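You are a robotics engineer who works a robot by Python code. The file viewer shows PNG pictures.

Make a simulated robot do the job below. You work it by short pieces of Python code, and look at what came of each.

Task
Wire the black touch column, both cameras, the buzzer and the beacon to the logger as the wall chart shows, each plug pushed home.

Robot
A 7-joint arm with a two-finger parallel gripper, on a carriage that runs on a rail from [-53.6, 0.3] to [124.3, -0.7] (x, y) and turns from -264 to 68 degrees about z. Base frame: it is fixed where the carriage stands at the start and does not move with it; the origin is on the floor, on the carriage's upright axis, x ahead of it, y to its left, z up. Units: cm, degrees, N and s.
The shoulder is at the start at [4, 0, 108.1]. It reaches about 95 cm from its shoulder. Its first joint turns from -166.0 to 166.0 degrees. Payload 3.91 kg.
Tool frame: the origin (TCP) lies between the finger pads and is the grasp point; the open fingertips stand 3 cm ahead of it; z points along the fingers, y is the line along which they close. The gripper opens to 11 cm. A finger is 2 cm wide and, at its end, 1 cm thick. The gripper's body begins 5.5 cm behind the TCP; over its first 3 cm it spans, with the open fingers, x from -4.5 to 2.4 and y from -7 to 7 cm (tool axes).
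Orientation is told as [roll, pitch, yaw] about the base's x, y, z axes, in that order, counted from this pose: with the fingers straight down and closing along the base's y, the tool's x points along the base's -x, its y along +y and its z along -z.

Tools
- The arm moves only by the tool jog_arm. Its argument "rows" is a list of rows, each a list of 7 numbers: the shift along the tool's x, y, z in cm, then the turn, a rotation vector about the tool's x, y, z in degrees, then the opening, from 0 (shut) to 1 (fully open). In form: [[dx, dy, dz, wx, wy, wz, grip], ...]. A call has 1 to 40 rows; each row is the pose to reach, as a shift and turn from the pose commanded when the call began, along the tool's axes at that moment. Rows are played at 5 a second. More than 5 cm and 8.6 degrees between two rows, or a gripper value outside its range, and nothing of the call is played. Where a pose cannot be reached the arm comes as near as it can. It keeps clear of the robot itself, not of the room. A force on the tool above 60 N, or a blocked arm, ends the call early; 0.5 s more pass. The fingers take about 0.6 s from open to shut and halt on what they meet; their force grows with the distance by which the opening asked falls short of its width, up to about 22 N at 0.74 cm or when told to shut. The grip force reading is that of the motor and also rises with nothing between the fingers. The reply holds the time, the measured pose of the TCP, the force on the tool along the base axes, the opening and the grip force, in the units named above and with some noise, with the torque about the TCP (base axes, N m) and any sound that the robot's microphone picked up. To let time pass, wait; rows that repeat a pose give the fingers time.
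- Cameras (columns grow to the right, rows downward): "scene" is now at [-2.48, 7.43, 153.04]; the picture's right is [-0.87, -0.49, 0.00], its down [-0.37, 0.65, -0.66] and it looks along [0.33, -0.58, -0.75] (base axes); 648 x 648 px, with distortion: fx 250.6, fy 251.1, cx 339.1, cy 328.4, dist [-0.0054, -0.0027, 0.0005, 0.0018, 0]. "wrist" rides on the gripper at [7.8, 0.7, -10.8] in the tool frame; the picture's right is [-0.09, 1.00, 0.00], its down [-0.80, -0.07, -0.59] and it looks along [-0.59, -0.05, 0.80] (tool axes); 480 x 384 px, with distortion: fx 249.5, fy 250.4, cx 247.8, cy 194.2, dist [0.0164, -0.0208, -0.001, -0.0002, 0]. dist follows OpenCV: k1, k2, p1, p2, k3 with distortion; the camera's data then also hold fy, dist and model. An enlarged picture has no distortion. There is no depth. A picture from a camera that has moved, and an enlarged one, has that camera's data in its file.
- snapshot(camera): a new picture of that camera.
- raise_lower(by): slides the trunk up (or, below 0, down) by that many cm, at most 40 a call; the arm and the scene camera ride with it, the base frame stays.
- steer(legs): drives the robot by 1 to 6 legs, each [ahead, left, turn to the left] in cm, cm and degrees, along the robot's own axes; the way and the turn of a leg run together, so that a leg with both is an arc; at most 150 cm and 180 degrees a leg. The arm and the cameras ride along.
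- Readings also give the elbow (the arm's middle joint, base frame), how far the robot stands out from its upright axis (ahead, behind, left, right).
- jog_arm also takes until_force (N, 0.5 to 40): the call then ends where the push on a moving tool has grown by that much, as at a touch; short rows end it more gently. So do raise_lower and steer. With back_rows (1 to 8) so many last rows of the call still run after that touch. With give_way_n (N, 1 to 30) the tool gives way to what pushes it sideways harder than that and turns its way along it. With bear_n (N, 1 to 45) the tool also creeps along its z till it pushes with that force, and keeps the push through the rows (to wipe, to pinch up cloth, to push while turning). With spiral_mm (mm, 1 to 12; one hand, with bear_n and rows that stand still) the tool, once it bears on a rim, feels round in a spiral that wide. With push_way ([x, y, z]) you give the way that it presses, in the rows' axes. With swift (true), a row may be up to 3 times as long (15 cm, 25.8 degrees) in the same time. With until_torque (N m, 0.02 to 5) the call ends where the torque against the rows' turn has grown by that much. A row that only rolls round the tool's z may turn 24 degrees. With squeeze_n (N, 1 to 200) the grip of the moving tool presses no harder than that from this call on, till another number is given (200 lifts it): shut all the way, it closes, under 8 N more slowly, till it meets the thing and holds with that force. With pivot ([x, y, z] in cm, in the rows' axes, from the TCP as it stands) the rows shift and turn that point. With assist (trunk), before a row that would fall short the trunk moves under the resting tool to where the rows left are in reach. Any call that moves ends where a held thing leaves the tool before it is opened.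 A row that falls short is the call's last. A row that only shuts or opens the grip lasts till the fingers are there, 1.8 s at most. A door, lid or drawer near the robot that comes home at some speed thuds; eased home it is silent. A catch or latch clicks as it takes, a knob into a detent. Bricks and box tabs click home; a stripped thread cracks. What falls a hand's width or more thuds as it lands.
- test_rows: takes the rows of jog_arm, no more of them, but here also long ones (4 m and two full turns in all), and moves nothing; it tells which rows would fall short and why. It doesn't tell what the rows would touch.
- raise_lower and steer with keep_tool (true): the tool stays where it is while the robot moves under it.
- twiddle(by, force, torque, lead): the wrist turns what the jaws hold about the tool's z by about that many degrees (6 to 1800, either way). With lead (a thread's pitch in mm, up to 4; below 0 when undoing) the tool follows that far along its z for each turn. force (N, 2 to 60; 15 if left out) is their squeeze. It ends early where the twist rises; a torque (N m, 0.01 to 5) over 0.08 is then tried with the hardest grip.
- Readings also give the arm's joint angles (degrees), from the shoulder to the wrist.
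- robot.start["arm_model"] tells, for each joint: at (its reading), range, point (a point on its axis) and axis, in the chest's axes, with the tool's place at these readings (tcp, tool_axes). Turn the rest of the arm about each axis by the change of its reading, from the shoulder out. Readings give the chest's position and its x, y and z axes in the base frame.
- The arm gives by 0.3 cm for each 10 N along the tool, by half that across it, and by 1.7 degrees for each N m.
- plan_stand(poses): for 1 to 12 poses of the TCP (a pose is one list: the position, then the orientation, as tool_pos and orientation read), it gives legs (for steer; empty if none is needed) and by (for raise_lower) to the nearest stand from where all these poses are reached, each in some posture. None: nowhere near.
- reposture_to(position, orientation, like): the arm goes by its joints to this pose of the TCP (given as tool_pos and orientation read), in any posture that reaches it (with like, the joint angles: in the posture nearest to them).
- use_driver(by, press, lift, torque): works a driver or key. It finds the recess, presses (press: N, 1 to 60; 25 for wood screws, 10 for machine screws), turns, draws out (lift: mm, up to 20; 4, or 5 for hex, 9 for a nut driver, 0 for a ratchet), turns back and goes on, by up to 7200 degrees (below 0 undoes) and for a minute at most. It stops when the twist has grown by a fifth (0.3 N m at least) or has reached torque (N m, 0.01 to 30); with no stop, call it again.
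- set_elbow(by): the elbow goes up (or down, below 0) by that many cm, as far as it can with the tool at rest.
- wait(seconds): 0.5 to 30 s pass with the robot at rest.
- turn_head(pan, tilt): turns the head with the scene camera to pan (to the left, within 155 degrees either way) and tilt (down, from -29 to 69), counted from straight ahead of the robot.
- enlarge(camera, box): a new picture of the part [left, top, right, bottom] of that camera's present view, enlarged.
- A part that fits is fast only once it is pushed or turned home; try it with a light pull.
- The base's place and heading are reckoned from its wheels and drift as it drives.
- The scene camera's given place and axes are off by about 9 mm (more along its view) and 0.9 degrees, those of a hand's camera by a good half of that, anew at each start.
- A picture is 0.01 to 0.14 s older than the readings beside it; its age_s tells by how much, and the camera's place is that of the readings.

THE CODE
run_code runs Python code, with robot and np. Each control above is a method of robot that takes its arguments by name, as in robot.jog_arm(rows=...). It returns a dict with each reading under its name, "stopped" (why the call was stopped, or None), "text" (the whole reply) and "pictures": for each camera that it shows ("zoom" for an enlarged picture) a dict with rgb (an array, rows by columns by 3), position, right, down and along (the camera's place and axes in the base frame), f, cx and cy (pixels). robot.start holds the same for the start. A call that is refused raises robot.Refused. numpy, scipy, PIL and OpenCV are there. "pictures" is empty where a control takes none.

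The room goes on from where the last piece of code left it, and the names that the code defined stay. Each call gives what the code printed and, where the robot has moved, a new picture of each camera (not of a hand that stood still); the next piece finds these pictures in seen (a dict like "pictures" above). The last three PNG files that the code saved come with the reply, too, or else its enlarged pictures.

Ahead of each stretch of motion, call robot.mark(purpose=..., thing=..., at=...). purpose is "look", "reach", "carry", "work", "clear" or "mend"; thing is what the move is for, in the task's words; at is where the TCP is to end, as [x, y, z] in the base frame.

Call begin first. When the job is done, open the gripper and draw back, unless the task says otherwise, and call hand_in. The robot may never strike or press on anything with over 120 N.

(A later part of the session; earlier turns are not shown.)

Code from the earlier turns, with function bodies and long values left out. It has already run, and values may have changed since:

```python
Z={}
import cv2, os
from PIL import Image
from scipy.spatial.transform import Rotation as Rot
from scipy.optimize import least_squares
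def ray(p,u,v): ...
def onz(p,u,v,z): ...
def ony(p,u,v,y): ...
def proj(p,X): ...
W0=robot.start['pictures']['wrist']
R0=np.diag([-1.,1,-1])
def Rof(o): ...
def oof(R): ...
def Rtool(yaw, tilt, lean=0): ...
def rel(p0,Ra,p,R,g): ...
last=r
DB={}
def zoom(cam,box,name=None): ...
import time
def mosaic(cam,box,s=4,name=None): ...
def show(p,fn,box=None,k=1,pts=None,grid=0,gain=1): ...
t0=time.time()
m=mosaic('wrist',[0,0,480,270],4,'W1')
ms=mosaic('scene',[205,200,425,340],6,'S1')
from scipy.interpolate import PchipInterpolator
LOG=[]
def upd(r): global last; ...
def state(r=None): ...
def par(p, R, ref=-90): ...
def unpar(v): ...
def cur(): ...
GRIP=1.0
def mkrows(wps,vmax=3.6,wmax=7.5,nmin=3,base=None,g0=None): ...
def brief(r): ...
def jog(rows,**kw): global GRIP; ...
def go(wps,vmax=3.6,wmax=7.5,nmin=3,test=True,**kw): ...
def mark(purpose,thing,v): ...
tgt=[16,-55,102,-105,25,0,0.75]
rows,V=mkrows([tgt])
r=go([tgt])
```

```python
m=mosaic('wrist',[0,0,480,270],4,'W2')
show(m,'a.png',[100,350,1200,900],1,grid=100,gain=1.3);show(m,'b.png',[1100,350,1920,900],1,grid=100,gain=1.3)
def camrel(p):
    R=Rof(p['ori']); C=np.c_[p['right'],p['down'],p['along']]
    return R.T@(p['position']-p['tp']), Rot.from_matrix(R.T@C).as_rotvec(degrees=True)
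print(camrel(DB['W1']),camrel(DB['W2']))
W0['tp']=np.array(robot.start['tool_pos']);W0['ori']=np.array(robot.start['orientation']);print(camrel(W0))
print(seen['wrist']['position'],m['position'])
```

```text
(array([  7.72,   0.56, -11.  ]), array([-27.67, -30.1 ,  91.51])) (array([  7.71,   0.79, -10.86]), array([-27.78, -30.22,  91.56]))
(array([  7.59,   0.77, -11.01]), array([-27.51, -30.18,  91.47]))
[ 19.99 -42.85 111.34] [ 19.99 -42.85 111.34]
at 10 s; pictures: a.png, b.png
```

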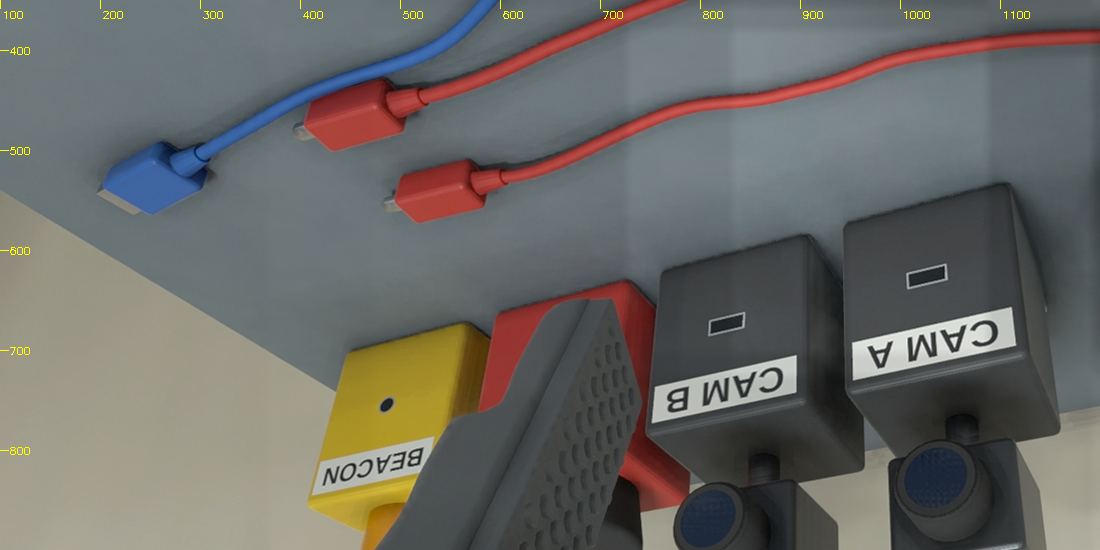

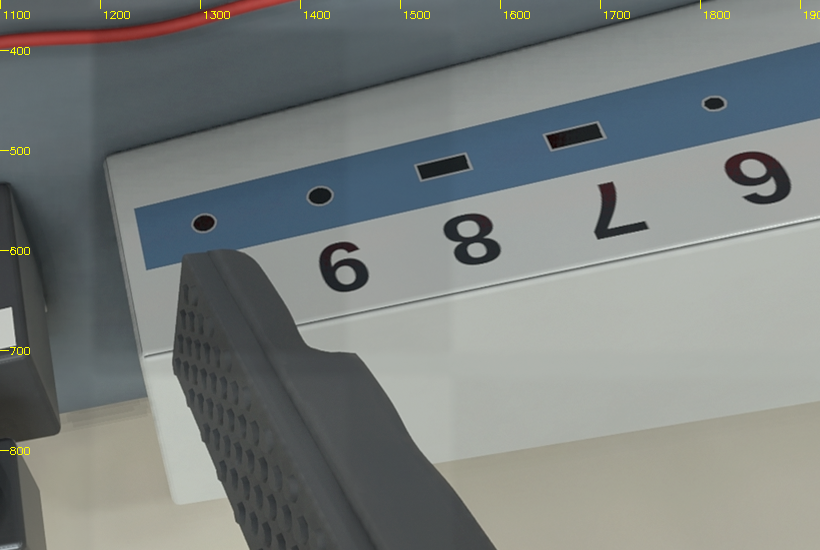

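```python
import json,glob
prev=None
for f in sorted(glob.glob('pics/*.json')):
    j=json.load(open(f)); k=(tuple(j['position']),tuple(j['along']))
    if k!=prev: print(f,j['position'],j['along'],j['right'],j.get('age_s'))
    prev=k
print(robot.start['text'][:200]); print([a for a in dir(robot) if not a.startswith('_')])
```

```text
pics/000_scene.json [-2.48, 7.43, 153.04] [0.326, -0.5772, -0.7487] [-0.8707, -0.4918, 0.0] 0.05
pics/000_wrist.json [36.94, 13.72, 131.29] [0.5916, -0.052, -0.8046] [0.0879, 0.9961, 0.0003] 0.041
pics/001_scene.json [-2.48, 7.43, 153.04] [0.326, -0.5772, -0.7487] [-0.8707, -0.4918, 0.0] 0.05
pics/001_wrist.json [36.94, 13.72, 131.29] [0.5916, -0.052, -0.8046] [0.0879, 0.9961, 0.0003] 0.041
pics/002_zoom.json [-2.48, 7.43, 153.04] [0.326, -0.5772, -0.7487] [-0.8707, -0.4918, 0.0] 0.05
pics/008_zoom.json [36.94, 13.72, 131.29] [0.5916, -0.052, -0.8046] [0.0879, 0.9961, 0.0003] 0.041
pics/010_zoom.json [-2.48, 7.43, 153.04] [0.326, -0.5772, -0.7487] [-0.8707, -0.4918, 0.0] 0.05
pics/017_wrist.json [36.94, 13.72, 131.29] [0.5916, -0.052, -0.8046] [0.0879, 0.9961, 0.0003] 0.041
pics/020_scene.json [42.34, -1.25, 153.12] [-0.1025, -0.6619, -0.7426] [-0.9882, 0.1531, 0.0] 0.025
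pics/020_wrist.json [44.71, -36.11, 131.2] [-0.0191, -0.5943, -0.8041] [0.9994, -0.0338, 0.0012] 0.049
pics/021_zoom.json [42.34, -1.25, 153.12] [-0.1025, -0.6619, -0.7426] [-0.9882, 0.1531, 0.0] 0.025
pics/023_zoom.json [44.71, -36.11, 131.2] [-0.0191, -0.5943, -0.8041] [0.9994, -0.0338, 0.0012] 0.049
pics/043_zoom.json [42.34, -1.25, 153.12] [-0.1025, -0.6619, -0.7426] [-0.9882, 0.1531, 0.0] 0.025
pics/051_scene.json [42.35, -1.24, 153.12] [-0.1025, -0.6619, -0.7425] [-0.9882, 0.153, 0.0001] 0.041
pics/051_wrist.json [19.99, -42.85, 111.34] [-0.278, -0.8326, -0.4792] [0.9415, -0.335, 0.0358] 0.032
t: 0.0
tool_pos: [44.53, 12.97, 120.28]
orientation: [0.1, 0.0, 0.0]
wrist_force: [-0.8, -1.5, -0.2]
ft_torque: [0.03, 0.03, -0.02]
finger_gap: 11.01
grip_force: 0.1
joint angles: [-0.7, 4.6, 18.4, 99
['Refused', 'start']
at 10 s; pictures: none, as the robot has not moved
```

```python
def blob(p,u,v,rad=30,frac=0.45,ret=False):
    im=p['rgb'].astype(np.float32); u0,v0=int(round(u)),int(round(v)); H,W=im.shape[:2]
    l,t=max(u0-rad,0),max(v0-rad,0); w=im[t:min(v0+rad+1,H),l:min(u0+rad+1,W)][...,1]
    k=4; w=cv2.resize(w,None,fx=k,fy=k,interpolation=cv2.INTER_CUBIC); w=cv2.GaussianBlur(w,(0,0),1.5)
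    su,sv=int((u-l+.5)*k),int((v-t+.5)*k)
    lo=np.median(w[sv-4:sv+5,su-4:su+5])
    # leak level: lowest threshold at which the seed region reaches the window border
    def comp(th):
        n,lab=cv2.connectedComponents((w<th).astype(np.uint8),connectivity=4); L=lab[sv,su]
        return (lab==L) if L else None
    hi=None
    for th in np.arange(lo+6,255,3):
        c=comp(th)
        if c is not None and (c[0].any() or c[-1].any() or c[:,0].any() or c[:,-1].any()): hi=th;break
    if hi is None: hi=200
    c=comp(lo+frac*(hi-lo)+2)
    if c is None: return None
    cs,_=cv2.findContours(c.astype(np.uint8),cv2.RETR_EXTERNAL,cv2.CHAIN_APPROX_NONE); h=cv2.convexHull(max(cs,key=len)); M=cv2.moments(h)
    out=np.array([(M['m10']/M['m00']+.5)/k-.5+l,(M['m01']/M['m00']+.5)/k-.5+t])
    if ret: return out,(h[:,0]+.5)/k-.5+[l,t]
    return out
OBS={}
def addobs(name,d,rad=30,fn=None):
    p=DB[name]; tiles=[]
    for k,(u,v) in d.items():
        c,h=blob(p,u,v,rad,ret=True); OBS[(name,k)]=c
        im=show(p,None,[c[0]-rad,c[1]-rad,c[0]+rad,c[1]+rad],120/(2*rad),pts=np.r_[[c],h[::max(1,len(h)//6)]],gain=1.3); T=np.zeros((122,122,3),np.uint8); T[:min(120,im.shape[0]),:min(120,im.shape[1])]=im[:120,:120]; cv2.putText(T,k,(2,12),0,.45,(255,255,0),1); tiles.append(T)
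    while len(tiles)%8 and len(tiles)>8: tiles.append(tiles[0]*0)
    im=np.vstack([np.hstack(tiles[i:i+8]) for i in range(0,len(tiles),8)])
    if fn: Image.fromarray(im).save(fn)
    return im
addobs('W1',dict(p1=(1171,836),p2=(1105,838),p3=(1039,839),p4=(972,840),p5=(906,842),p6=(840,843),p7=(774,845),p8=(708,846),p9=(643,847),buz=(124,851),camB=(265,849),white=(1366,832),purple=(1404,912)),22,'a.png')
addobs('W2',dict(p6=(1813,453),p7=(1675,485),p8=(1543,516),p9=(1419,545),p10=(1304,572),camA=(1026,626),camB=(826,673),bea=(487,754)),42,'b.png')
addobs('S1',dict(p1=(471,648),p2=(528,643),p3=(586,637),p4=(642,632),p5=(699,627),p6=(755,622),p7=(811,616),p8=(866,611),p9=(921,606),p10=(976,601),camA=(1118,594),camB=(1235,583),white=(300,663),purple=(273,588),blue=(244,505),green=(211,413),yellow=(175,309),red=(133,191)),18,'c.png')
def tri(rays):
    A=np.zeros((3,3));b=np.zeros(3)
    for o,d in rays: M=np.eye(3)-np.outer(d,d);A+=M;b+=M@o
    X=np.linalg.solve(A,b); return X,[round(float(np.linalg.norm(np.cross(X-o,d))),2) for o,d in rays]
for k in ['p6','p7','p8','p9','camB']: print(k,tri([ray(DB[n],*OBS[(n,k)]) for n in ('W1','W2')]))
```

```text
p6 (array([ 35.64, -69.99,  90.77]), [0.05, 0.05])
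p7 (array([ 32.15, -69.93,  90.8 ]), [0.06, 0.06])
p8 (array([ 28.67, -69.91,  90.8 ]), [0.06, 0.06])
p9 (array([ 25.19, -69.86,  90.81]), [0.07, 0.07])
camB (array([  4.75, -69.74,  90.27]), [0.08, 0.08])
at 10 s; pictures: a.png, b.png, c.png
```

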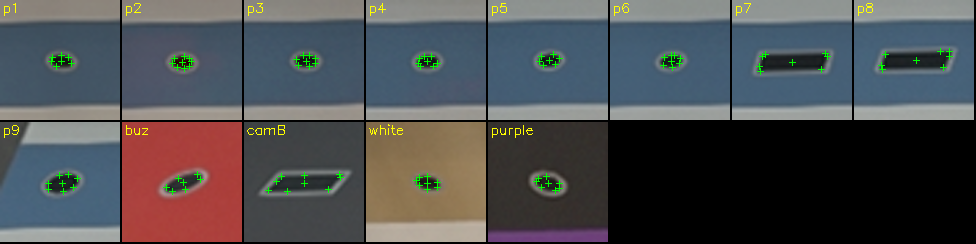

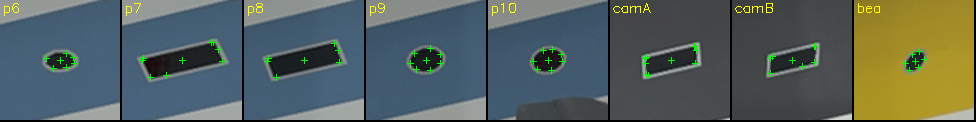

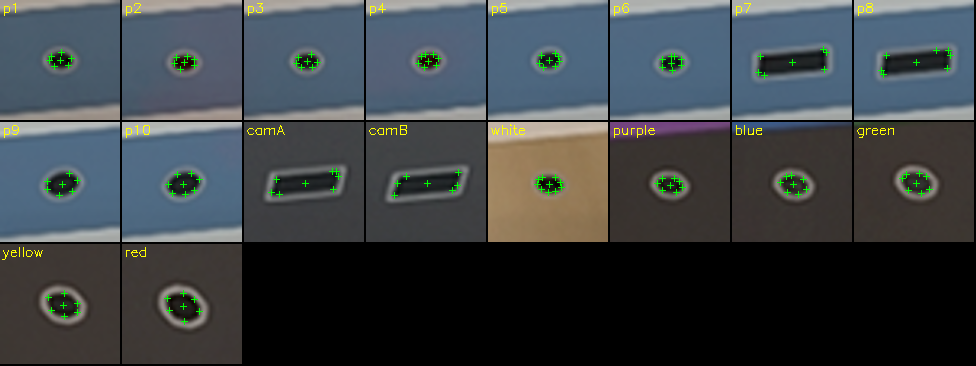

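```python
def panel(items,fn,k=3,grid=20,gain=1.4,cols=4):
    T=[]
    for it in items:
        p,(u,v),(w,h)=it[:3]; p=DB[p] if isinstance(p,str) else p
        im=show(p,None,[u-w//2,v-h//2,u-w//2+w,v-h//2+h],k,pts=it[3] if len(it)>3 else None,grid=grid,gain=gain); T.append(im)
    H=max(t.shape[0] for t in T)+4;W=max(t.shape[1] for t in T)+4;cols=min(cols,len(T)); out=np.zeros((H*(-(-len(T)//cols)),W*cols,3),np.uint8)
    for i,t in enumerate(T): out[(i//cols)*H:(i//cols)*H+t.shape[0],(i%cols)*W:(i%cols)*W+t.shape[1]]=t
    Image.fromarray(out).save(fn)
panel([('W1',(630,710),(100,150)),('W1',(1390,660),(100,160)),('W2',(710,705),(100,150)),('W2',(1300,660),(100,160))],'a.png',k=3.6,gain=1.6)
panel([('W2',(545,540),(140,90)),('W2',(460,460),(150,100)),('W1',(1085,742),(140,90)),('W1',(100,712),(140,90))],'b.png',k=4.5,cols=2)
```

```text
at 10 s; pictures: a.png, b.png
```

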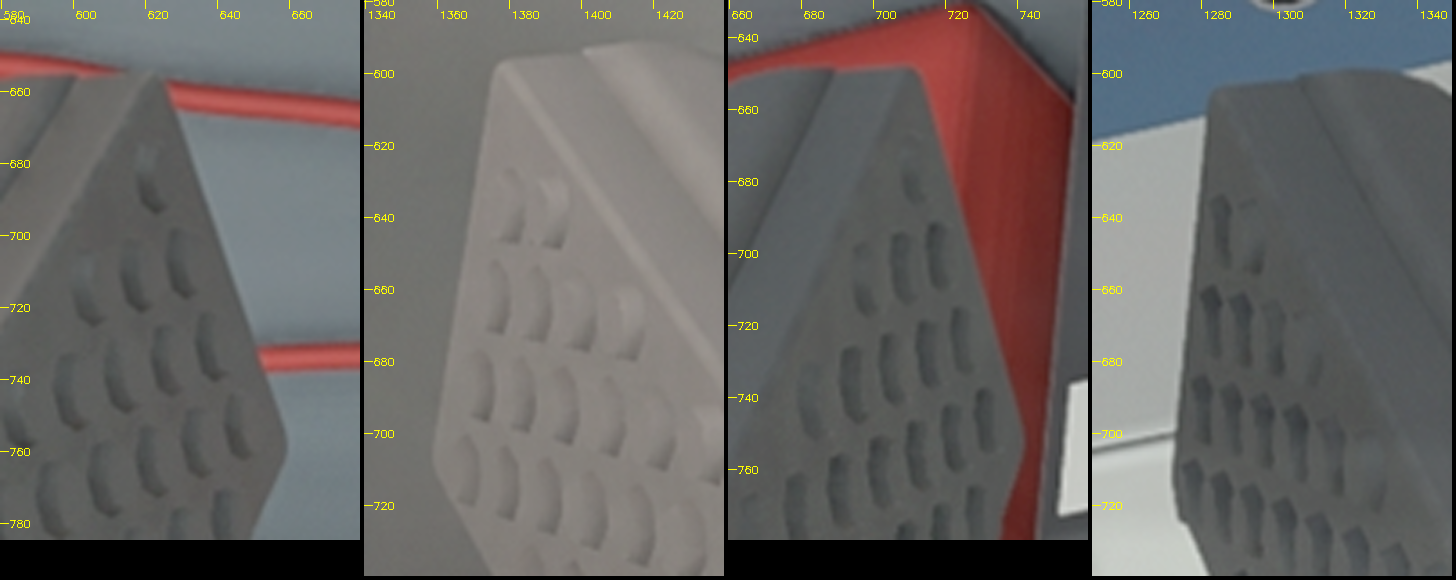

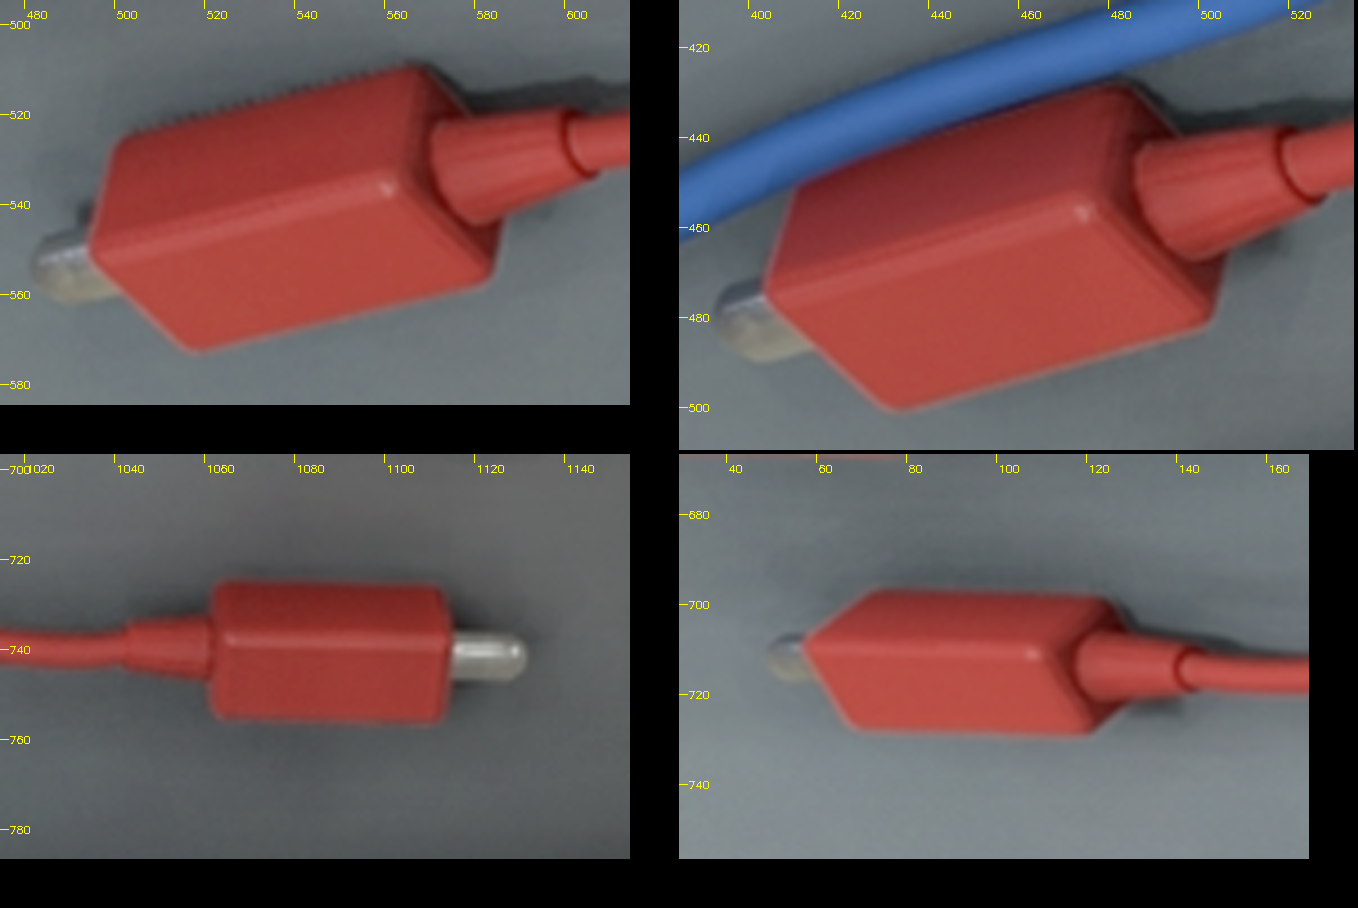

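```python
FING=[(11.01,1,-1,(623,653.5)),(11.01,-1,-1,(660,759)),(11.01,1,1,(1376.5,596.5)),(11.01,-1,1,(1359,708)),(8.3,1,-1,(712,647.5)),(8.3,-1,-1,(743,753)),(8.3,1,1,(1282,604.5)),(8.3,-1,1,(1272,713))]
def Cmat(p):
    C=np.c_[p['right'],p['down'],p['along']]; U,_,Vt=np.linalg.svd(C); return U@Vt
CN_t=np.array([7.8,0.7,-10.8]); CN_R=Rot.from_rotvec(np.mean([camrel(p)[1] for p in (W0,DB['W1'],DB['W2'])],0),degrees=True).as_matrix()
print(CN_R.T)
def pj(Xc,p): return np.c_[p['cx']+p['f']*Xc[:,0]/Xc[:,2],p['cy']+p['f']*Xc[:,1]/Xc[:,2]]
def fres(x):
    t=CN_t+x[:3];Rc=CN_R@Rot.from_rotvec(x[3:6],degrees=True).as_matrix()
    X=np.array([[sx*x[6],sy*(g/2+x[7]),3] for g,sx,sy,_ in FING]); return (pj((X-t)@Rc,DB['W1'])-np.array([f[3] for f in FING])).ravel()
s=least_squares(lambda x:np.r_[fres(x)/1.0,x[:3]/.4,x[3:6]/.4,(x[6]-1)/.05,x[7]/.03],np.r_[np.zeros(6),1,0]); print(s.x,fres(s.x)); print(np.sqrt(np.diag(np.linalg.inv(s.jac.T@s.jac))))
s=least_squares(lambda x:np.r_[fres(x)/1.0,x[:3]/4,x[3:6]/4,(x[6]-1)/.5,x[7]/.3],np.r_[np.zeros(6),1,0]); print(s.x,fres(s.x)); print(np.sqrt(np.diag(np.linalg.inv(s.jac.T@s.jac))))
```

```text
[[-0.09  1.   -0.  ]
 [-0.8  -0.07 -0.59]
 [-0.59 -0.05  0.8 ]]
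[ 0.07 -0.16  0.71  0.02  0.14 -0.09  0.96  0.03] [ 0.44  1.01 -0.43 -0.53  0.49 -0.41  0.36  0.01  0.63  0.09 -0.41 -0.52 -0.28 -1.02 -0.9   1.37]
[0.09 0.09 0.08 0.35 0.29 0.07 0.01 0.02]
[ 0.2  -0.21  0.66 -0.29  0.36 -0.05  0.96  0.07] [ 0.5   1.   -0.27 -0.53  0.38 -0.26 -0.2  -0.09  0.36  0.13 -0.63 -0.51  0.4  -0.96 -0.67  1.24]
[0.21 0.14 0.16 0.85 0.46 0.09 0.01 0.04]
at 10 s; pictures: none, as the robot has not moved
```

```python
from scipy.ndimage import map_coordinates
from scipy.spatial import ConvexHull
CAL=np.array([0.07,-0.16,0.71,0.02,0.14,-0.09])
def campose(p,cal=None):
    cal=CAL if cal is None else cal
    C=Cmat(p); Rt=C@CN_R.T
    return p['position']+Rt@cal[:3], C@Rot.from_rotvec(cal[3:6],degrees=True).as_matrix()
def cp(p,cal=None):
    p=DB[p] if isinstance(p,str) else p
    if p.get('cam','wrist')!='wrist': return p
    o,C=campose(p,cal); q=dict(p); q.update(position=o,right=C[:,0],down=C[:,1],along=C[:,2]); return q
def toolof(p):
    C=Cmat(p); Rt=C@CN_R.T; return p['position']-Rt@CN_t,Rt
_g=(1+5**.5)/2;_i=np.arange(160); SPH=np.c_[np.sqrt(1-(1-2*(_i+.5)/160)**2)*np.cos(2*np.pi*_i/_g),np.sqrt(1-(1-2*(_i+.5)/160)**2)*np.sin(2*np.pi*_i/_g),1-2*(_i+.5)/160]
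CORN=np.array([[a,b,c] for a in(-1,1) for b in(-1,1) for c in(-1,1)],float)
def Rplug(yaw,pitch=0,roll=0): return Rot.from_euler('ZYX',[yaw,-pitch,roll],degrees=True).as_matrix()
def supp(q,X,r,n):
    # support of projected spheres (centres X, radius r) along 2D normals n
    uv=np.atleast_2d(proj(q,X)); D=X-q['position']; z=D@q['along']; xy=(uv-[q['cx'],q['cy']])/q['f']
    e=r*q['f']/z[None,:]*np.sqrt(1+(n@xy.T)**2)
    return (n@uv.T+e)
def outline(q,X,r,step=3,minlen=5):
    uv=np.atleast_2d(proj(q,X)); h=ConvexHull(uv).vertices; P=[];N=[];E=[]
    for a,b in zip(h,np.roll(h,-1)):
        d=uv[b]-uv[a];L=np.linalg.norm(d)
        if L<minlen: continue
        n=np.array([d[1],-d[0]])/L; sp=supp(q,X[[a,b]],r,n[None])[0]-uv[[a,b]]@n
        for s_ in np.linspace(.04,.96,max(2,int(L/step))):
            P.append(uv[a]+s_*d+n*(sp[0]+s_*(sp[1]-sp[0])));N.append(n);E.append((a,b,s_))
    return np.array(P),np.array(N),np.array(E)
def edges(q,P,N,rng):
    if 'fl' not in q: q['fl']=cv2.GaussianBlur(q['rgb'].astype(np.float32),(0,0),0.8)
    s_=np.arange(-rng-1,rng+1.01,.25); U=P[:,None,0]+s_*N[:,None,0];V=P[:,None,1]+s_*N[:,None,1]
    I=np.stack([map_coordinates(q['fl'][...,c],[V,U],order=1,mode='nearest') for c in range(3)],-1)
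    g=np.linalg.norm(I[:,8:]-I[:,:-8],axis=2); ss=s_[4:-4]; g2=g*np.exp(-.5*(ss/(rng*1.2))**2); j=g2.argmax(1)
    return P+ss[j][:,None]*N, g[np.arange(len(j)),j]
def inhull(pts,uv,margin=0):
    h=ConvexHull(uv); return (pts@h.equations[:,:2].T+h.equations[:,2]).max(1)<margin
PLUG=dict(red=dict(L=2.8,W=1.35,H=1.35,r=.15,lp=1.0,rp=.275),grey=dict(L=2.8,W=1.25,H=1.25,r=.15,lp=1.4,rp=.175),blue=dict(L=2.8,W=2.0,H=1.1,r=.15,lp=1.0,rp=.25,wp=1.4))
def extras(d):
    a=np.linspace(0,2*np.pi,12,endpoint=False); ring=lambda x,ry,rz:np.c_[np.full(12,x),ry*np.cos(a),rz*np.sin(a)]
    rel_=np.r_[ring(-d['L']/2,.45,.45),ring(-d['L']/2-1.6,.35,.35)]
    if 'wp' in d: pin=CORN*[d['lp']/2,d['wp']/2,d['rp']]+[d['L']/2+d['lp']/2,0,0]
    else: pin=np.r_[ring(d['L']/2,d['rp'],d['rp']),ring(d['L']/2+d['lp'],d['rp'],d['rp'])]
    return rel_,pin
def fitplug(views,kind,x0,sig,rngs=(8,5,3,2),occ=None,fn=None,k=4,dims=None):
    # x: cx,cy,cz,yaw,pitch,roll,L,W,H
    d=PLUG[kind]; x0=np.r_[x0,[d['L'],d['W'],d['H']]][:9].astype(float); sig=np.r_[sig,[1e-4]*3][:9]; x=x0.copy(); Q=[cp(v) for v in views]
    cen=lambda x:x[:3]+(CORN*(x[6:9]/2-d['r']))@Rplug(*x[3:6]).T
    for rng in rngs:
        M=[]
        for q in Q:
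            P,N,E=outline(q,cen(x),d['r']); Pm,g=edges(q,P,N,rng*q['f']/1000); ok=g>10
            for ex in extras(d): ok&=~inhull(P,proj(q,x[:3]+ex@Rplug(*x[3:6]).T),2)
            if occ is not None: ok&=~occ(q,P)
            M.append((Pm[ok],N[ok],E[ok]))
        def res(x):
            out=[];X=cen(x)
            for q,(Pm,N,E) in zip(Q,M):
                S=supp(q,X,d['r'],N); i=np.arange(len(N)); a,b=E[:,0].astype(int),E[:,1].astype(int)
                e=S[i,a]*(1-E[:,2])+S[i,b]*E[:,2]-(Pm*N).sum(1); e=e*1000/q['f']
                out.append(np.sign(e)*np.sqrt(np.log1p((e/.7)**2))*.6)
            return np.concatenate(out+[(x-x0)/sig])
        x=least_squares(res,x,x_scale=[.1,.1,.1,3,3,3,.1,.1,.1]).x
    if fn:
        it=[]
        for q,(Pm,N,E) in zip(Q,M):
            P,_,_=outline(q,cen(x),d['r'],step=8); tip=proj(q,x[:3]+Rplug(*x[3:6])[:,0]*(x[6]/2+d['lp'])); c=P.mean(0); w=int(max(np.ptp(P,axis=0))*1.7)
            it.append((q,(int(c[0]),int(c[1])),(w,w),np.r_[P,[tip]]))
        panel(it,fn,k=min(5,460/max(i[2][0] for i in it)),grid=50,gain=1.3)
    return x
for n,a1,a2 in (('r1',(92,713),(540,541)),('r2',(48,649),(455,464))):
    X,e=tri([ray(cp('W1'),*a1),ray(cp('W2'),*a2)]); print(X,e)
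    x=fitplug(['W1','W2'],'red',np.r_[X,182,0,0],[1,1,1,10,3,3,.3,.3,.3],fn=n+'.png'); print(n,x)
for k in ['p6','p7','p8','p9','camB']: print(k,tri([ray(cp(n),*OBS[(n,k)]) for n in ('W1','W2')]))
```

```text
[ -2.09 -62.32  87.34] [0.05, 0.05]
r1 [ -2.2  -62.52  87.08 176.52  -0.28   0.31   2.75   1.22   1.25]
[ -1.57 -58.32  87.88] [0.04, 0.04]
r2 [ -1.99 -58.7   87.28 178.54  -0.92  -0.27   2.75   1.23   1.3 ]
p6 (array([ 35.56, -70.1 ,  90.  ]), [0.04, 0.04])
p7 (array([ 32.06, -70.03,  90.04]), [0.04, 0.04])
p8 (array([ 28.57, -70.01,  90.04]), [0.04, 0.04])
p9 (array([ 25.09, -69.95,  90.07]), [0.03, 0.03])
camB (array([  4.8 , -69.7 ,  89.71]), [0.01, 0.01])
at 10 s; pictures: r1.png, r2.png
```

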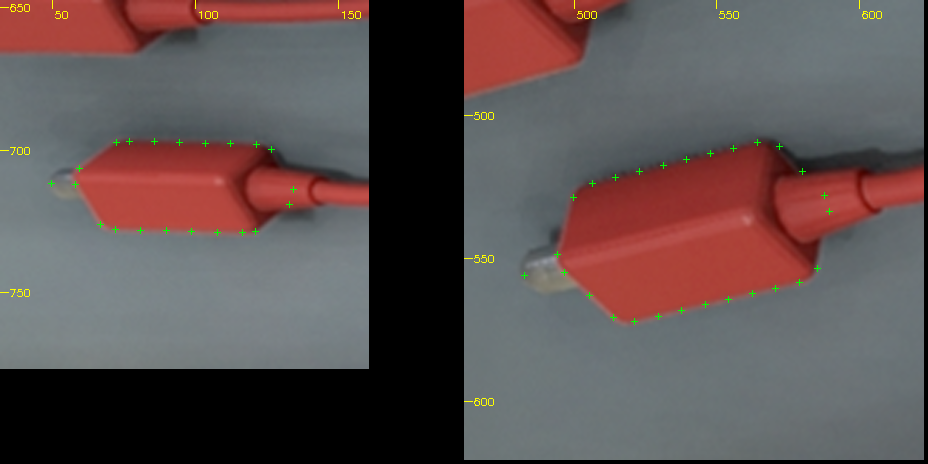

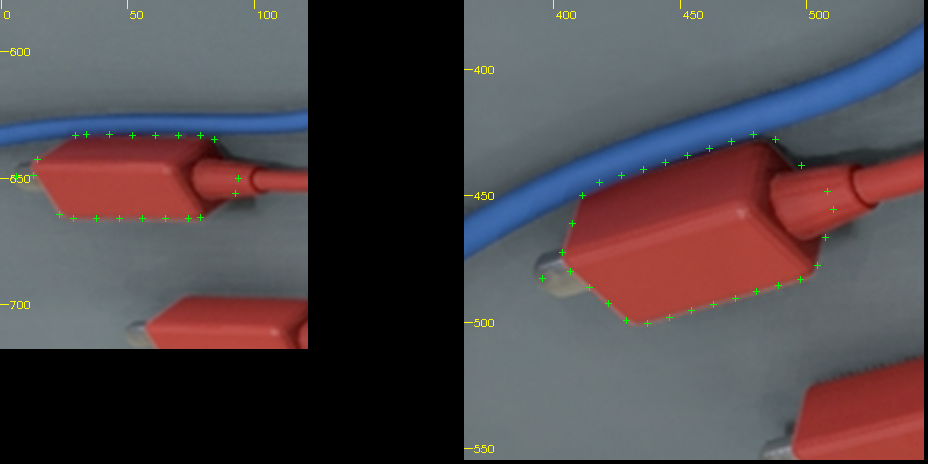

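```python
print('lens B',tri([ray(cp('W1'),162,952),ray(cp('W2'),707,873)]))
q=cp('W2');print('logger top edge',ony(q,1245,705,-69.95),ony(q,1900,573,-70.1),'bottom',ony(q,1205,507,-69.95),ony(q,1700,378,-70.1))
q=cp('W1');print('logger top edge',ony(q,1236,894,-70.3),ony(q,700,905,-70.0),'bottom',ony(q,1205,793,-70.3),ony(q,700,803,-70.0))
q=cp('W2');print('camA',ony(q,944,575,-69.8),ony(q,1108,532,-69.8),ony(q,950,745,-69.8),ony(q,1062,830,-73.5))
a=Z['a'];print('beacon base top',ony(a,460,280,-69.3),'dome top',ony(a,562,205,-72.3),'buzzer',ony(a,408,195,-72.3),'camB head',ony(a,290,115,-71))
for k in ('bea',): print(k,ony(cp('W2'),*OBS[('W2',k)],-69.5))
print('buz',ony(cp('W1'),*OBS[('W1','buz')],-69.6))
```

```text
lens B (array([ -1.1 , -73.32,  94.24]), [1.13, 1.13])
logger top edge [ 19.08 -69.95  94.46] [ 35.81 -70.1   94.46] bottom [ 18.98 -69.95  86.38] [ 33.96 -70.1   86.29]
logger top edge [ 55.62 -70.3   94.36] [ 29.19 -70.    94.53] bottom [ 55.52 -70.3   86.17] [ 27.27 -70.    86.27]
camA [  9.41 -69.8   86.49] [ 15.59 -69.8   86.49] [  9.52 -69.8   93.76] [ 12.2  -73.5   95.78]
beacon base top [ -8.24 -69.3   94.26] dome top [-11.51 -72.3   99.07] buzzer [ -3.78 -72.3   96.68] camB head [  4.   -71.   100.47]
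bea [-10.4 -69.5  89.8]
buz [ -2.8  -69.6   89.76]
at 10 s; pictures: none, as the robot has not moved
```

```python
print('lens B',tri([ray(cp('W1'),162,952),ray(cp('W2'),807,873)]))
r=go([[5,-58.5,98,-150,25,0,.5],[-1.2,-62.3,91.5,-183.5,25,0,.3]]); print(r['joint angles'],r['elbow'])
m=mosaic('wrist',[100,40,420,270],4,'W3')
show(m,'a.png',None,1,grid=100,gain=1.3)
print(camrel(m))
```

```text
lens B (array([  4.81, -69.17,  97.74]), [0.05, 0.05])
t 13.4 tip [  -1.04  -62.38   91.57 -183.42   24.9     0.18] F [0.2, 0.1, 0.2] T [0.02, -0.03, 0.0] gap 3.7 gf 0.0 stop None trunk 6.4
    ["joints allow a turn about the tool's z of: [130.0, -280.0]"]
[4.3, 51.8, -30.4, 77.4, -0.5, 47.5, 74.3] [26.8, -36.08, 129.03]
(array([  7.71,   0.78, -11.08]), array([-27.5 , -30.21,  91.55]))
at 13 s; pictures: scene, wrist, a.png
```

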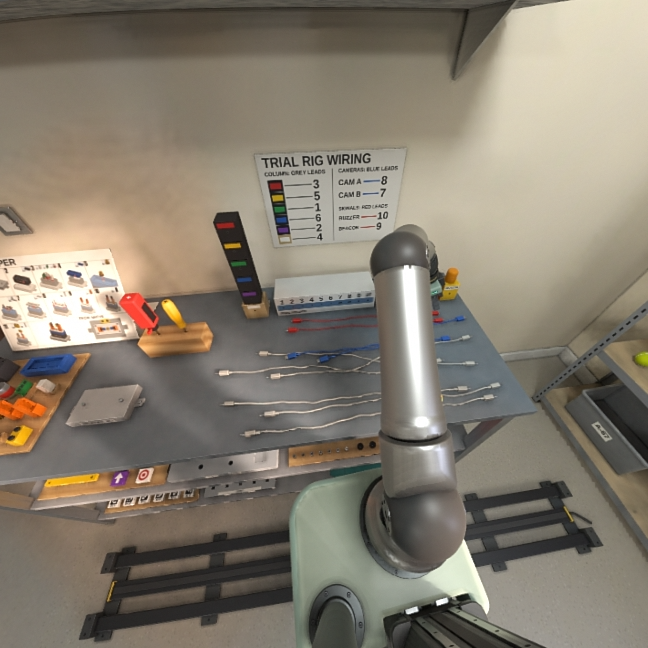

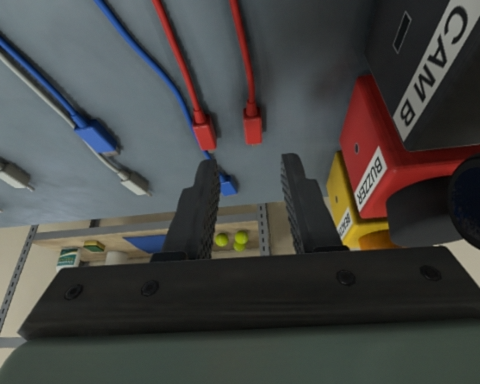

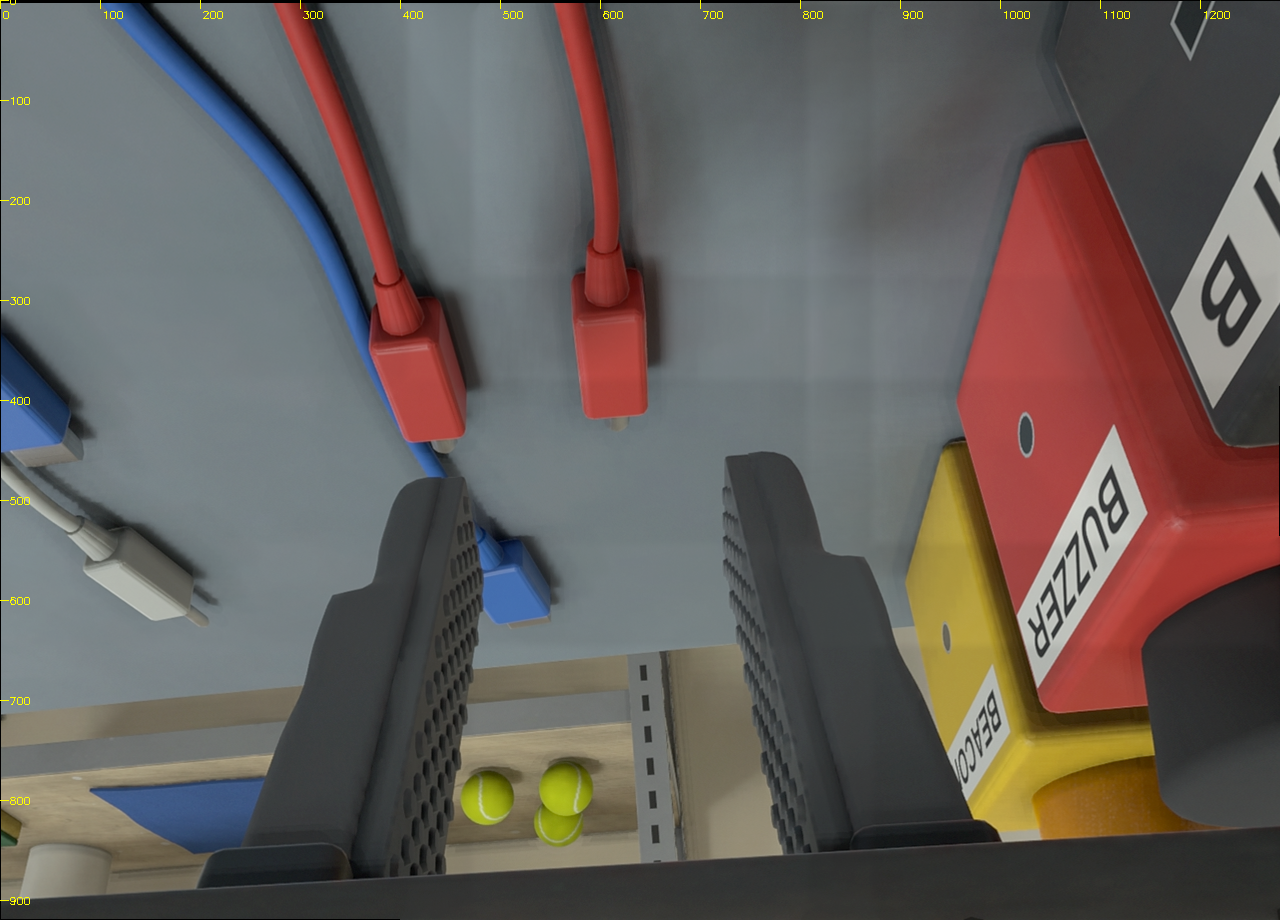

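```python
m=mosaic('wrist',[360,0,480,96],4,'W3b')
im1=addobs('W3',dict(buz=(1026,435),bea=(946,637)),40)
print(proj(cp('W3b'),[4.8,-69.7,89.75]))
im2=addobs('W3b',dict(camB=(170,125)),110)
Image.fromarray(np.hstack([im1,im2])).save('a.png')
PLUG['red'].update(L=2.76,W=1.24,H=1.24)
for n,X in (('r1',[-2.2,-62.52,87.1,176.5]),('r2',[-1.99,-58.7,87.15,178.5])):
    for v in ('W1','W2','W3'):
        x=fitplug([v],'red',np.r_[X,0,0],[.3,.3,.3,2,.3,.3],rngs=(14,8,5,3,2) if v=='W3' else (6,4,3,2),fn='%s.png'%n if v=='W3' else None); OBS[(v,n)]=proj(cp(v),x[:3]); print(n,v,x)
panel([('W3',(470,530),(100,160)),('W3',(735,510),(100,160))],'f.png',k=3.6,gain=1.6)
```

```text
[167.31 129.9 ]
r1 W1 [ -2.19 -62.52  87.07 176.34  -0.01   0.     2.76   1.24   1.24]
r1 W2 [ -2.26 -62.57  87.02 176.43  -0.01   0.02   2.76   1.24   1.24]
r1 W3 [ -1.94 -62.72  87.36 175.69  -0.03  -0.01   2.76   1.24   1.24]
r2 W1 [ -1.94 -58.69  87.31 178.15   0.    -0.04   2.76   1.24   1.24]
r2 W2 [ -1.94 -58.66  87.35 178.6   -0.01   0.     2.76   1.24   1.24]
r2 W3 [ -1.97 -58.72  87.11 178.7    0.03  -0.02   2.76   1.24   1.24]
at 13 s; pictures: r1.png, r2.png, f.png
```

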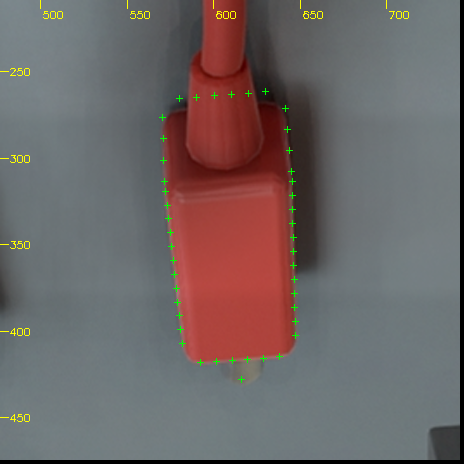

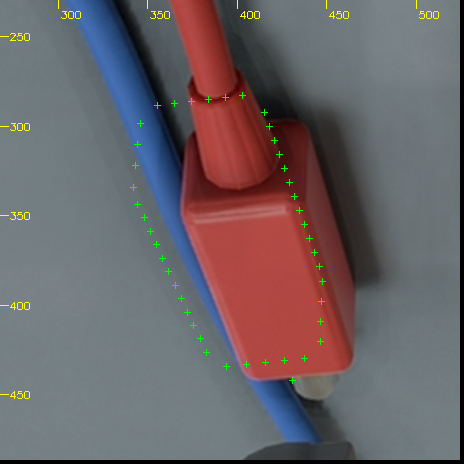

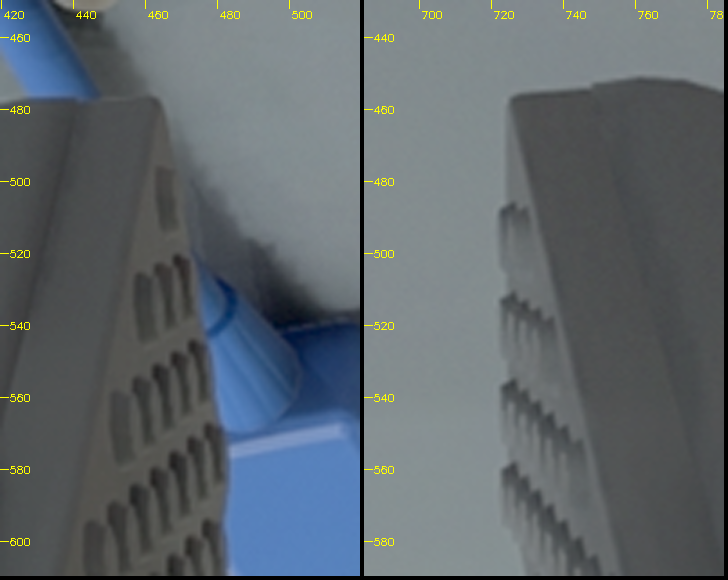

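```python
def chan(q,kind):
    key='ch_'+kind; src=q.get('_src',q)
    if key not in src:
        im=q['rgb'].astype(np.float32); R_,G_,B_=im[...,0],im[...,1],im[...,2]; S=R_+G_+B_+30
        c={'red':300*(R_-(G_+B_)/2)/S,'blue':400*(B_-(R_+G_)/2)/S,'grey':(R_+G_+B_)/3+1.5*(R_-B_)}[kind]
        src[key]=cv2.GaussianBlur(c,(0,0),0.8)
    return src[key]
def cp(p,cal=None):
    p=DB[p] if isinstance(p,str) else p
    if p.get('cam','wrist')!='wrist' or '_src' in p: return p
    o,C=campose(p,cal); q=dict(p); q.update(position=o,right=C[:,0],down=C[:,1],along=C[:,2],_src=p); return q
def edges(q,P,N,rng,kind):
    c=chan(q,kind); s_=np.arange(-rng-1,rng+1.01,.25); U=P[:,None,0]+s_*N[:,None,0];V=P[:,None,1]+s_*N[:,None,1]
    I=map_coordinates(c,[V,U],order=1,mode='nearest'); g=I[:,:-8]-I[:,8:]
    if kind=='grey': g=np.where(g>0,g,-.5*g)
    ss=s_[4:-4]; j=(g*np.exp(-.5*(ss/(rng*1.5))**2)).argmax(1)
    return P+ss[j][:,None]*N, g[np.arange(len(j)),j]
def coarse(q,kind,x,R=30):
    d=PLUG[kind]; X=x[:3]+(CORN*(np.array([d['L'],d['W'],d['H']])/2-d['r']))@Rplug(*x[3:6]).T
    P,N,E=outline(q,X,d['r']); c=cv2.GaussianBlur(chan(q,kind),(0,0),1.5); best=None
    sh=np.array([[a,b] for a in range(-R,R+1,2) for b in range(-R,R+1,2)],float)
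    f=lambda o:map_coordinates(c,[sh[:,None,1]+P[:,1]+o*N[:,1],sh[:,None,0]+P[:,0]+o*N[:,0]],order=1,mode='nearest')
    sc=np.clip(f(-3)-f(3),-30,40).mean(1); b=sh[sc.argmax()]
    z=(x[:3]-q['position'])@q['along']; y=np.array(x,float); y[:3]+=(b[0]*q['right']+b[1]*q['down'])*z/q['f']; return y
def fitplug(views,kind,x0,sig,rngs=(6,4,3,2),occ=None,fn=None,co=0):
    d=PLUG[kind]; x0=np.r_[x0,[d['L'],d['W'],d['H']]][:9].astype(float); sig=np.r_[sig,[1e-4]*3][:9]; x=x0.copy(); Q=[cp(v) for v in views]
    if co: x=coarse(Q[0],kind,x,co)
    cen=lambda x:x[:3]+(CORN*(x[6:9]/2-d['r']))@Rplug(*x[3:6]).T
    for rng in rngs:
        M=[]
        for q in Q:
            P,N,E=outline(q,cen(x),d['r']); Pm,g=edges(q,P,N,rng*q['f']/1000,kind); ok=g>8
            rl,pin=extras(d); ok&=~inhull(P,proj(q,x[:3]+rl@Rplug(*x[3:6]).T),2)
            if kind=='grey': ok&=~inhull(P,proj(q,x[:3]+pin@Rplug(*x[3:6]).T),2)
            if occ is not None: ok&=~occ(q,P)
            M.append((Pm[ok],N[ok],E[ok]))
        def res(x):
            out=[];X=cen(x)
            for q,(Pm,N,E) in zip(Q,M):
                S=supp(q,X,d['r'],N); i=np.arange(len(N)); a,b=E[:,0].astype(int),E[:,1].astype(int)
                e=S[i,a]*(1-E[:,2])+S[i,b]*E[:,2]-(Pm*N).sum(1); e=e*1000/q['f']
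                out.append(np.sign(e)*np.sqrt(np.log1p((e/1.)**2))*.8)
            return np.concatenate(out+[(x-x0)/sig])
        x=least_squares(res,x,x_scale=[.1,.1,.1,3,3,3,.1,.1,.1]).x
    if fn:
        it=[]
        for q,(Pm,N,E) in zip(Q,M):
            P,_,_=outline(q,cen(x),d['r'],step=8); tip=proj(q,x[:3]+Rplug(*x[3:6])[:,0]*(x[6]/2+d['lp'])); c=P.mean(0); w=int(max(np.ptp(P,axis=0))*1.6)
            it.append((q,(int(c[0]),int(c[1])),(w,w),np.r_[P,[tip]]))
        panel(it,fn,k=min(5,400/max(i[2][0] for i in it)),grid=50,gain=1.3)
    return x
for n,X in (('r1',[-2.2,-62.52,87.1,176.5]),('r2',[-1.99,-58.7,87.15,178.5])):
    for v in ('W1','W2','W3'):
        x=fitplug([v],'red',np.r_[X,0,0],[.5,.5,.5,2,.3,.3,.05,.05,.05],co=30,fn='%s.png'%n if v=='W3' else None); OBS[(v,n)]=proj(cp(v),x[:3]); print(n,v,x)
OBS[('W3b','camB')]=OBS[('W3b','camB')]
FING+=[(3.7,1,-1,(464.5+400,476+160)),(3.7,1,1,(724.5+400,456+160))]
PTS={}
def BA(src='cam',wf=1.0,sp=0.03,sr=0.03,verbose=True,apply=True,skip=()):
    global CAL
    ob=[(v,k,uv) for (v,k),uv in OBS.items() if DB[v]['cam']=='wrist' and v not in skip]
    from collections import Counter
    pose=lambda v:tuple(DB[v]['position'])
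    cnt=Counter(k for k,_ in {(k,pose(v)) for v,k,_ in ob}); names=sorted(k for k in cnt if cnt[k]>=2); ob=[o for o in ob if o[1] in names]
    ps=sorted({pose(v) for v,_,_ in ob}); T={}
    for v,_,_ in ob: T[pose(v)]=toolof(DB[v]) if src=='cam' else (DB[v]['tp'],Rof(DB[v]['ori']))
    X0=np.array([tri([ray(cp(v),*uv) for v,k2,uv in ob if k2==k])[0] for k in names])
    pi=np.array([ps.index(pose(v)) for v,_,_ in ob]);ki=np.array([names.index(k) for _,k,_ in ob]); xy=np.array([(uv-[DB[v]['cx'],DB[v]['cy']])/DB[v]['f'] for v,_,uv in ob])
    TP=np.array([T[p][0] for p in ps]);TR=np.array([T[p][1] for p in ps]); n=len(ps)
    def parts(x):
        D=x[9:9+6*n].reshape(n,6);X=x[9+6*n:].reshape(-1,3)
        Rt=Rot.from_rotvec(D[:,3:],degrees=True).as_matrix()@TR; o=TP+D[:,:3]+Rt@(CN_t+x[:3]); C=Rt@(CN_R@Rot.from_rotvec(x[3:6],degrees=True).as_matrix())
        Xc=np.einsum('ni,nij->nj',X[ki]-o[pi],C[pi]); return (Xc[:,:2]/Xc[:,2:]*(1+x[8])-xy)*1000,D,X
    def res(x):
        e,D,X=parts(x); return np.r_[e.ravel()/.6,(D[:,:3]/sp).ravel(),(D[:,3:]/sr).ravel(),x[:3]/.6,x[3:6]/.6,(x[6]-1)/.05,x[7]/.04,x[8]/.003,fres(x)*wf]
    s=least_squares(res,np.r_[CAL,1,0,0,np.zeros(6*n),X0.ravel()]); e,D,X=parts(s.x); sd=np.sqrt(np.diag(np.linalg.inv(s.jac.T@s.jac)))
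    if verbose:
        print(src,'cost',round(2*s.cost,1),'cal',s.x[:8],'df',round(s.x[8],4),'sd',sd[:6],'rms',e.std().round(2),'finger',fres(s.x).std().round(2))
        if verbose>1:
            for j,p in enumerate(ps): print('  ',[v for v in DB if DB[v]['cam']=='wrist' and pose(v)==p][:1],D[j])
            for k,Xk in zip(names,X): print('  ',k,Xk)
    if apply: CAL=s.x[:6]; PTS.update(zip(names,X))
    return s.x
BA('tool',1,apply=False);BA('tool',0,apply=False);BA('cam',0,apply=False,verbose=2);_=BA('cam',1,verbose=2,apply=False)
```

```text
r1 W1 [ -2.26 -62.55  87.02 176.38  -0.03   0.     2.74   1.24   1.23]
r1 W2 [ -2.36 -62.64  86.93 176.37  -0.04   0.01   2.72   1.23   1.24]
r1 W3 [ -2.37 -62.68  86.99 176.35   0.    -0.01   2.74   1.25   1.24]
r2 W1 [ -2.1  -58.76  87.18 178.26  -0.04  -0.01   2.73   1.26   1.23]
r2 W2 [ -2.27 -58.88  87.04 177.88  -0.05  -0.     2.72   1.25   1.22]
r2 W3 [ -2.32 -59.05  87.07 177.11  -0.07   0.04   2.72   1.27   1.27]
tool cost 21.5 cal [ 0.08 -0.17  0.64  0.12  0.19 -0.12  0.96  0.05] df -0.0014 sd [0.03 0.02 0.04 0.09 0.08 0.05] rms 0.14 finger 0.66
tool cost 3.5 cal [-0.11  0.01  0.37  0.09  0.03 -0.11  1.    0.  ] df -0.0024 sd [0.18 0.09 0.28 0.14 0.15 0.19] rms 0.12 finger 6.79
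cam cost 4.3 cal [-0.01 -0.21  0.55  0.2   0.22 -0.23  1.   -0.  ] df -0.0019 sd [0.17 0.09 0.28 0.14 0.15 0.19] rms 0.12 finger 5.59
   ['W3'] [-0.    0.   -0.01 -0.   -0.   -0.  ]
   ['W2'] [ 0.01 -0.    0.01  0.    0.01  0.01]
   ['w1a'] [-0.01  0.    0.    0.   -0.   -0.01]
   bea [-10.56 -69.63  89.79]
   buz [ -2.77 -69.61  89.9 ]
   camB [  4.76 -69.76  89.74]
   p6 [ 35.6  -70.    90.11]
   p7 [ 32.1  -69.95  90.14]
   p8 [ 28.61 -69.93  90.15]
   p9 [ 25.12 -69.9   90.17]
   r1 [ -2.43 -62.64  87.01]
   r2 [ -2.46 -58.95  87.01]
cam cost 18.0 cal [ 0.11 -0.18  0.64  0.04  0.24 -0.14  0.96  0.06] df -0.0009 sd [0.03 0.02 0.04 0.09 0.08 0.05] rms 0.18 finger 0.64
   ['W3'] [-0.01  0.01 -0.02 -0.01 -0.01 -0.01]
   ['W2'] [ 0.01 -0.    0.01  0.    0.01  0.01]
   ['w1a'] [-0.   -0.01  0.01 -0.01  0.    0.  ]
   bea [-10.53 -69.64  89.73]
   buz [ -2.78 -69.65  89.79]
   camB [  4.82 -69.74  89.7 ]
   p6 [ 35.63 -70.04  90.07]
   p7 [ 32.13 -69.98  90.1 ]
   p8 [ 28.64 -69.97  90.1 ]
   p9 [ 25.15 -69.93  90.12]
   r1 [ -2.4  -62.67  86.92]
   r2 [ -2.44 -58.98  86.91]
at 13 s; pictures: r1.png, r2.png
```

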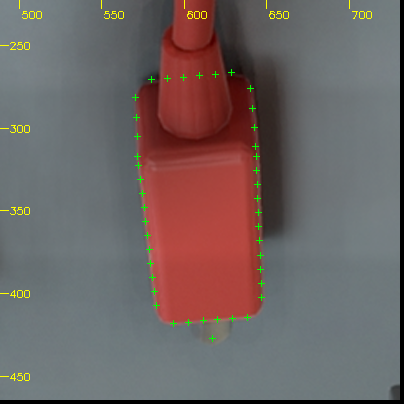

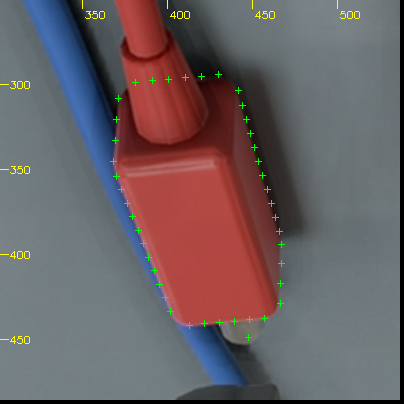

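```python
_=BA('cam',1,verbose=0)
PLUG['red'].update(L=2.73,W=1.25,H=1.24)
ZB=86.3
def upd(r):
    global last,WP
    last=r; WP=robot.snapshot(camera='wrist')['pictures']['wrist']; WP['cam']='wrist'; WP['tp']=np.array(r['tool_pos']);WP['ori']=np.array(r['orientation'])
    LOG.append(dict(t=r['t'],tp=WP['tp'],ori=WP['ori'],q=np.array(r['joint angles']),F=np.array(r['wrist_force']),cam={k:v for k,v in WP.items() if k!='rgb'}))
    return r
def state(r=None): return toolof(WP)
upd(last); print(cur())
def grasp_pose(X,yaw,tilt,lean=0,back=0.1,clr=0.15):
    d=np.array([np.cos(np.radians(yaw)),np.sin(np.radians(yaw)),0]); G=np.array(X,float)-back*d
    G[2]=ZB+clr+0.96*np.sin(np.radians(tilt))+1.3*abs(np.sin(np.radians(lean))); return np.r_[G,yaw,tilt,lean]
gp=grasp_pose(PTS['r1']+[0,.08,0],-181.8,25); print(gp)
mark('reach','right plug of the first red lead',gp)
r=go([np.r_[gp,.26]],vmax=1.0,until_force=5)
if not r['stopped']:
    r=jog([[0,0,0,0,0,0,0]])
m=mosaic('wrist',[190,110,310,206],6,'G1'); show(m,'a.png',gain=1.3,grid=100)
```

```text
[  -1.    -62.43   91.85 -183.52   24.82    0.11]
[  -2.3   -62.59   86.86 -181.8    25.      0.  ]
t 16.1 tip [  -2.33  -62.58   86.7  -182.01   24.85    0.02] F [-0.2, -0.3, 0.5] T [0.0, -0.02, -0.03] gap 2.93 gf 0.1 stop None trunk 6.4
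    ["joints allow a turn about the tool's z of: [130.0, -280.0]"]
t 16.7 tip [  -2.2   -62.48   86.66 -181.52   24.8     0.08] F [0.1, 0.4, 0.1] T [0.01, -0.01, -0.01] gap 1.2 gf 22.2 stop None trunk 6.4
    ['mean force: [-0.22, 0.29, 0.69]', "joints allow a turn about the tool's z of: [130.0, -280.0]"]
at 17 s; pictures: scene, wrist, a.png
```

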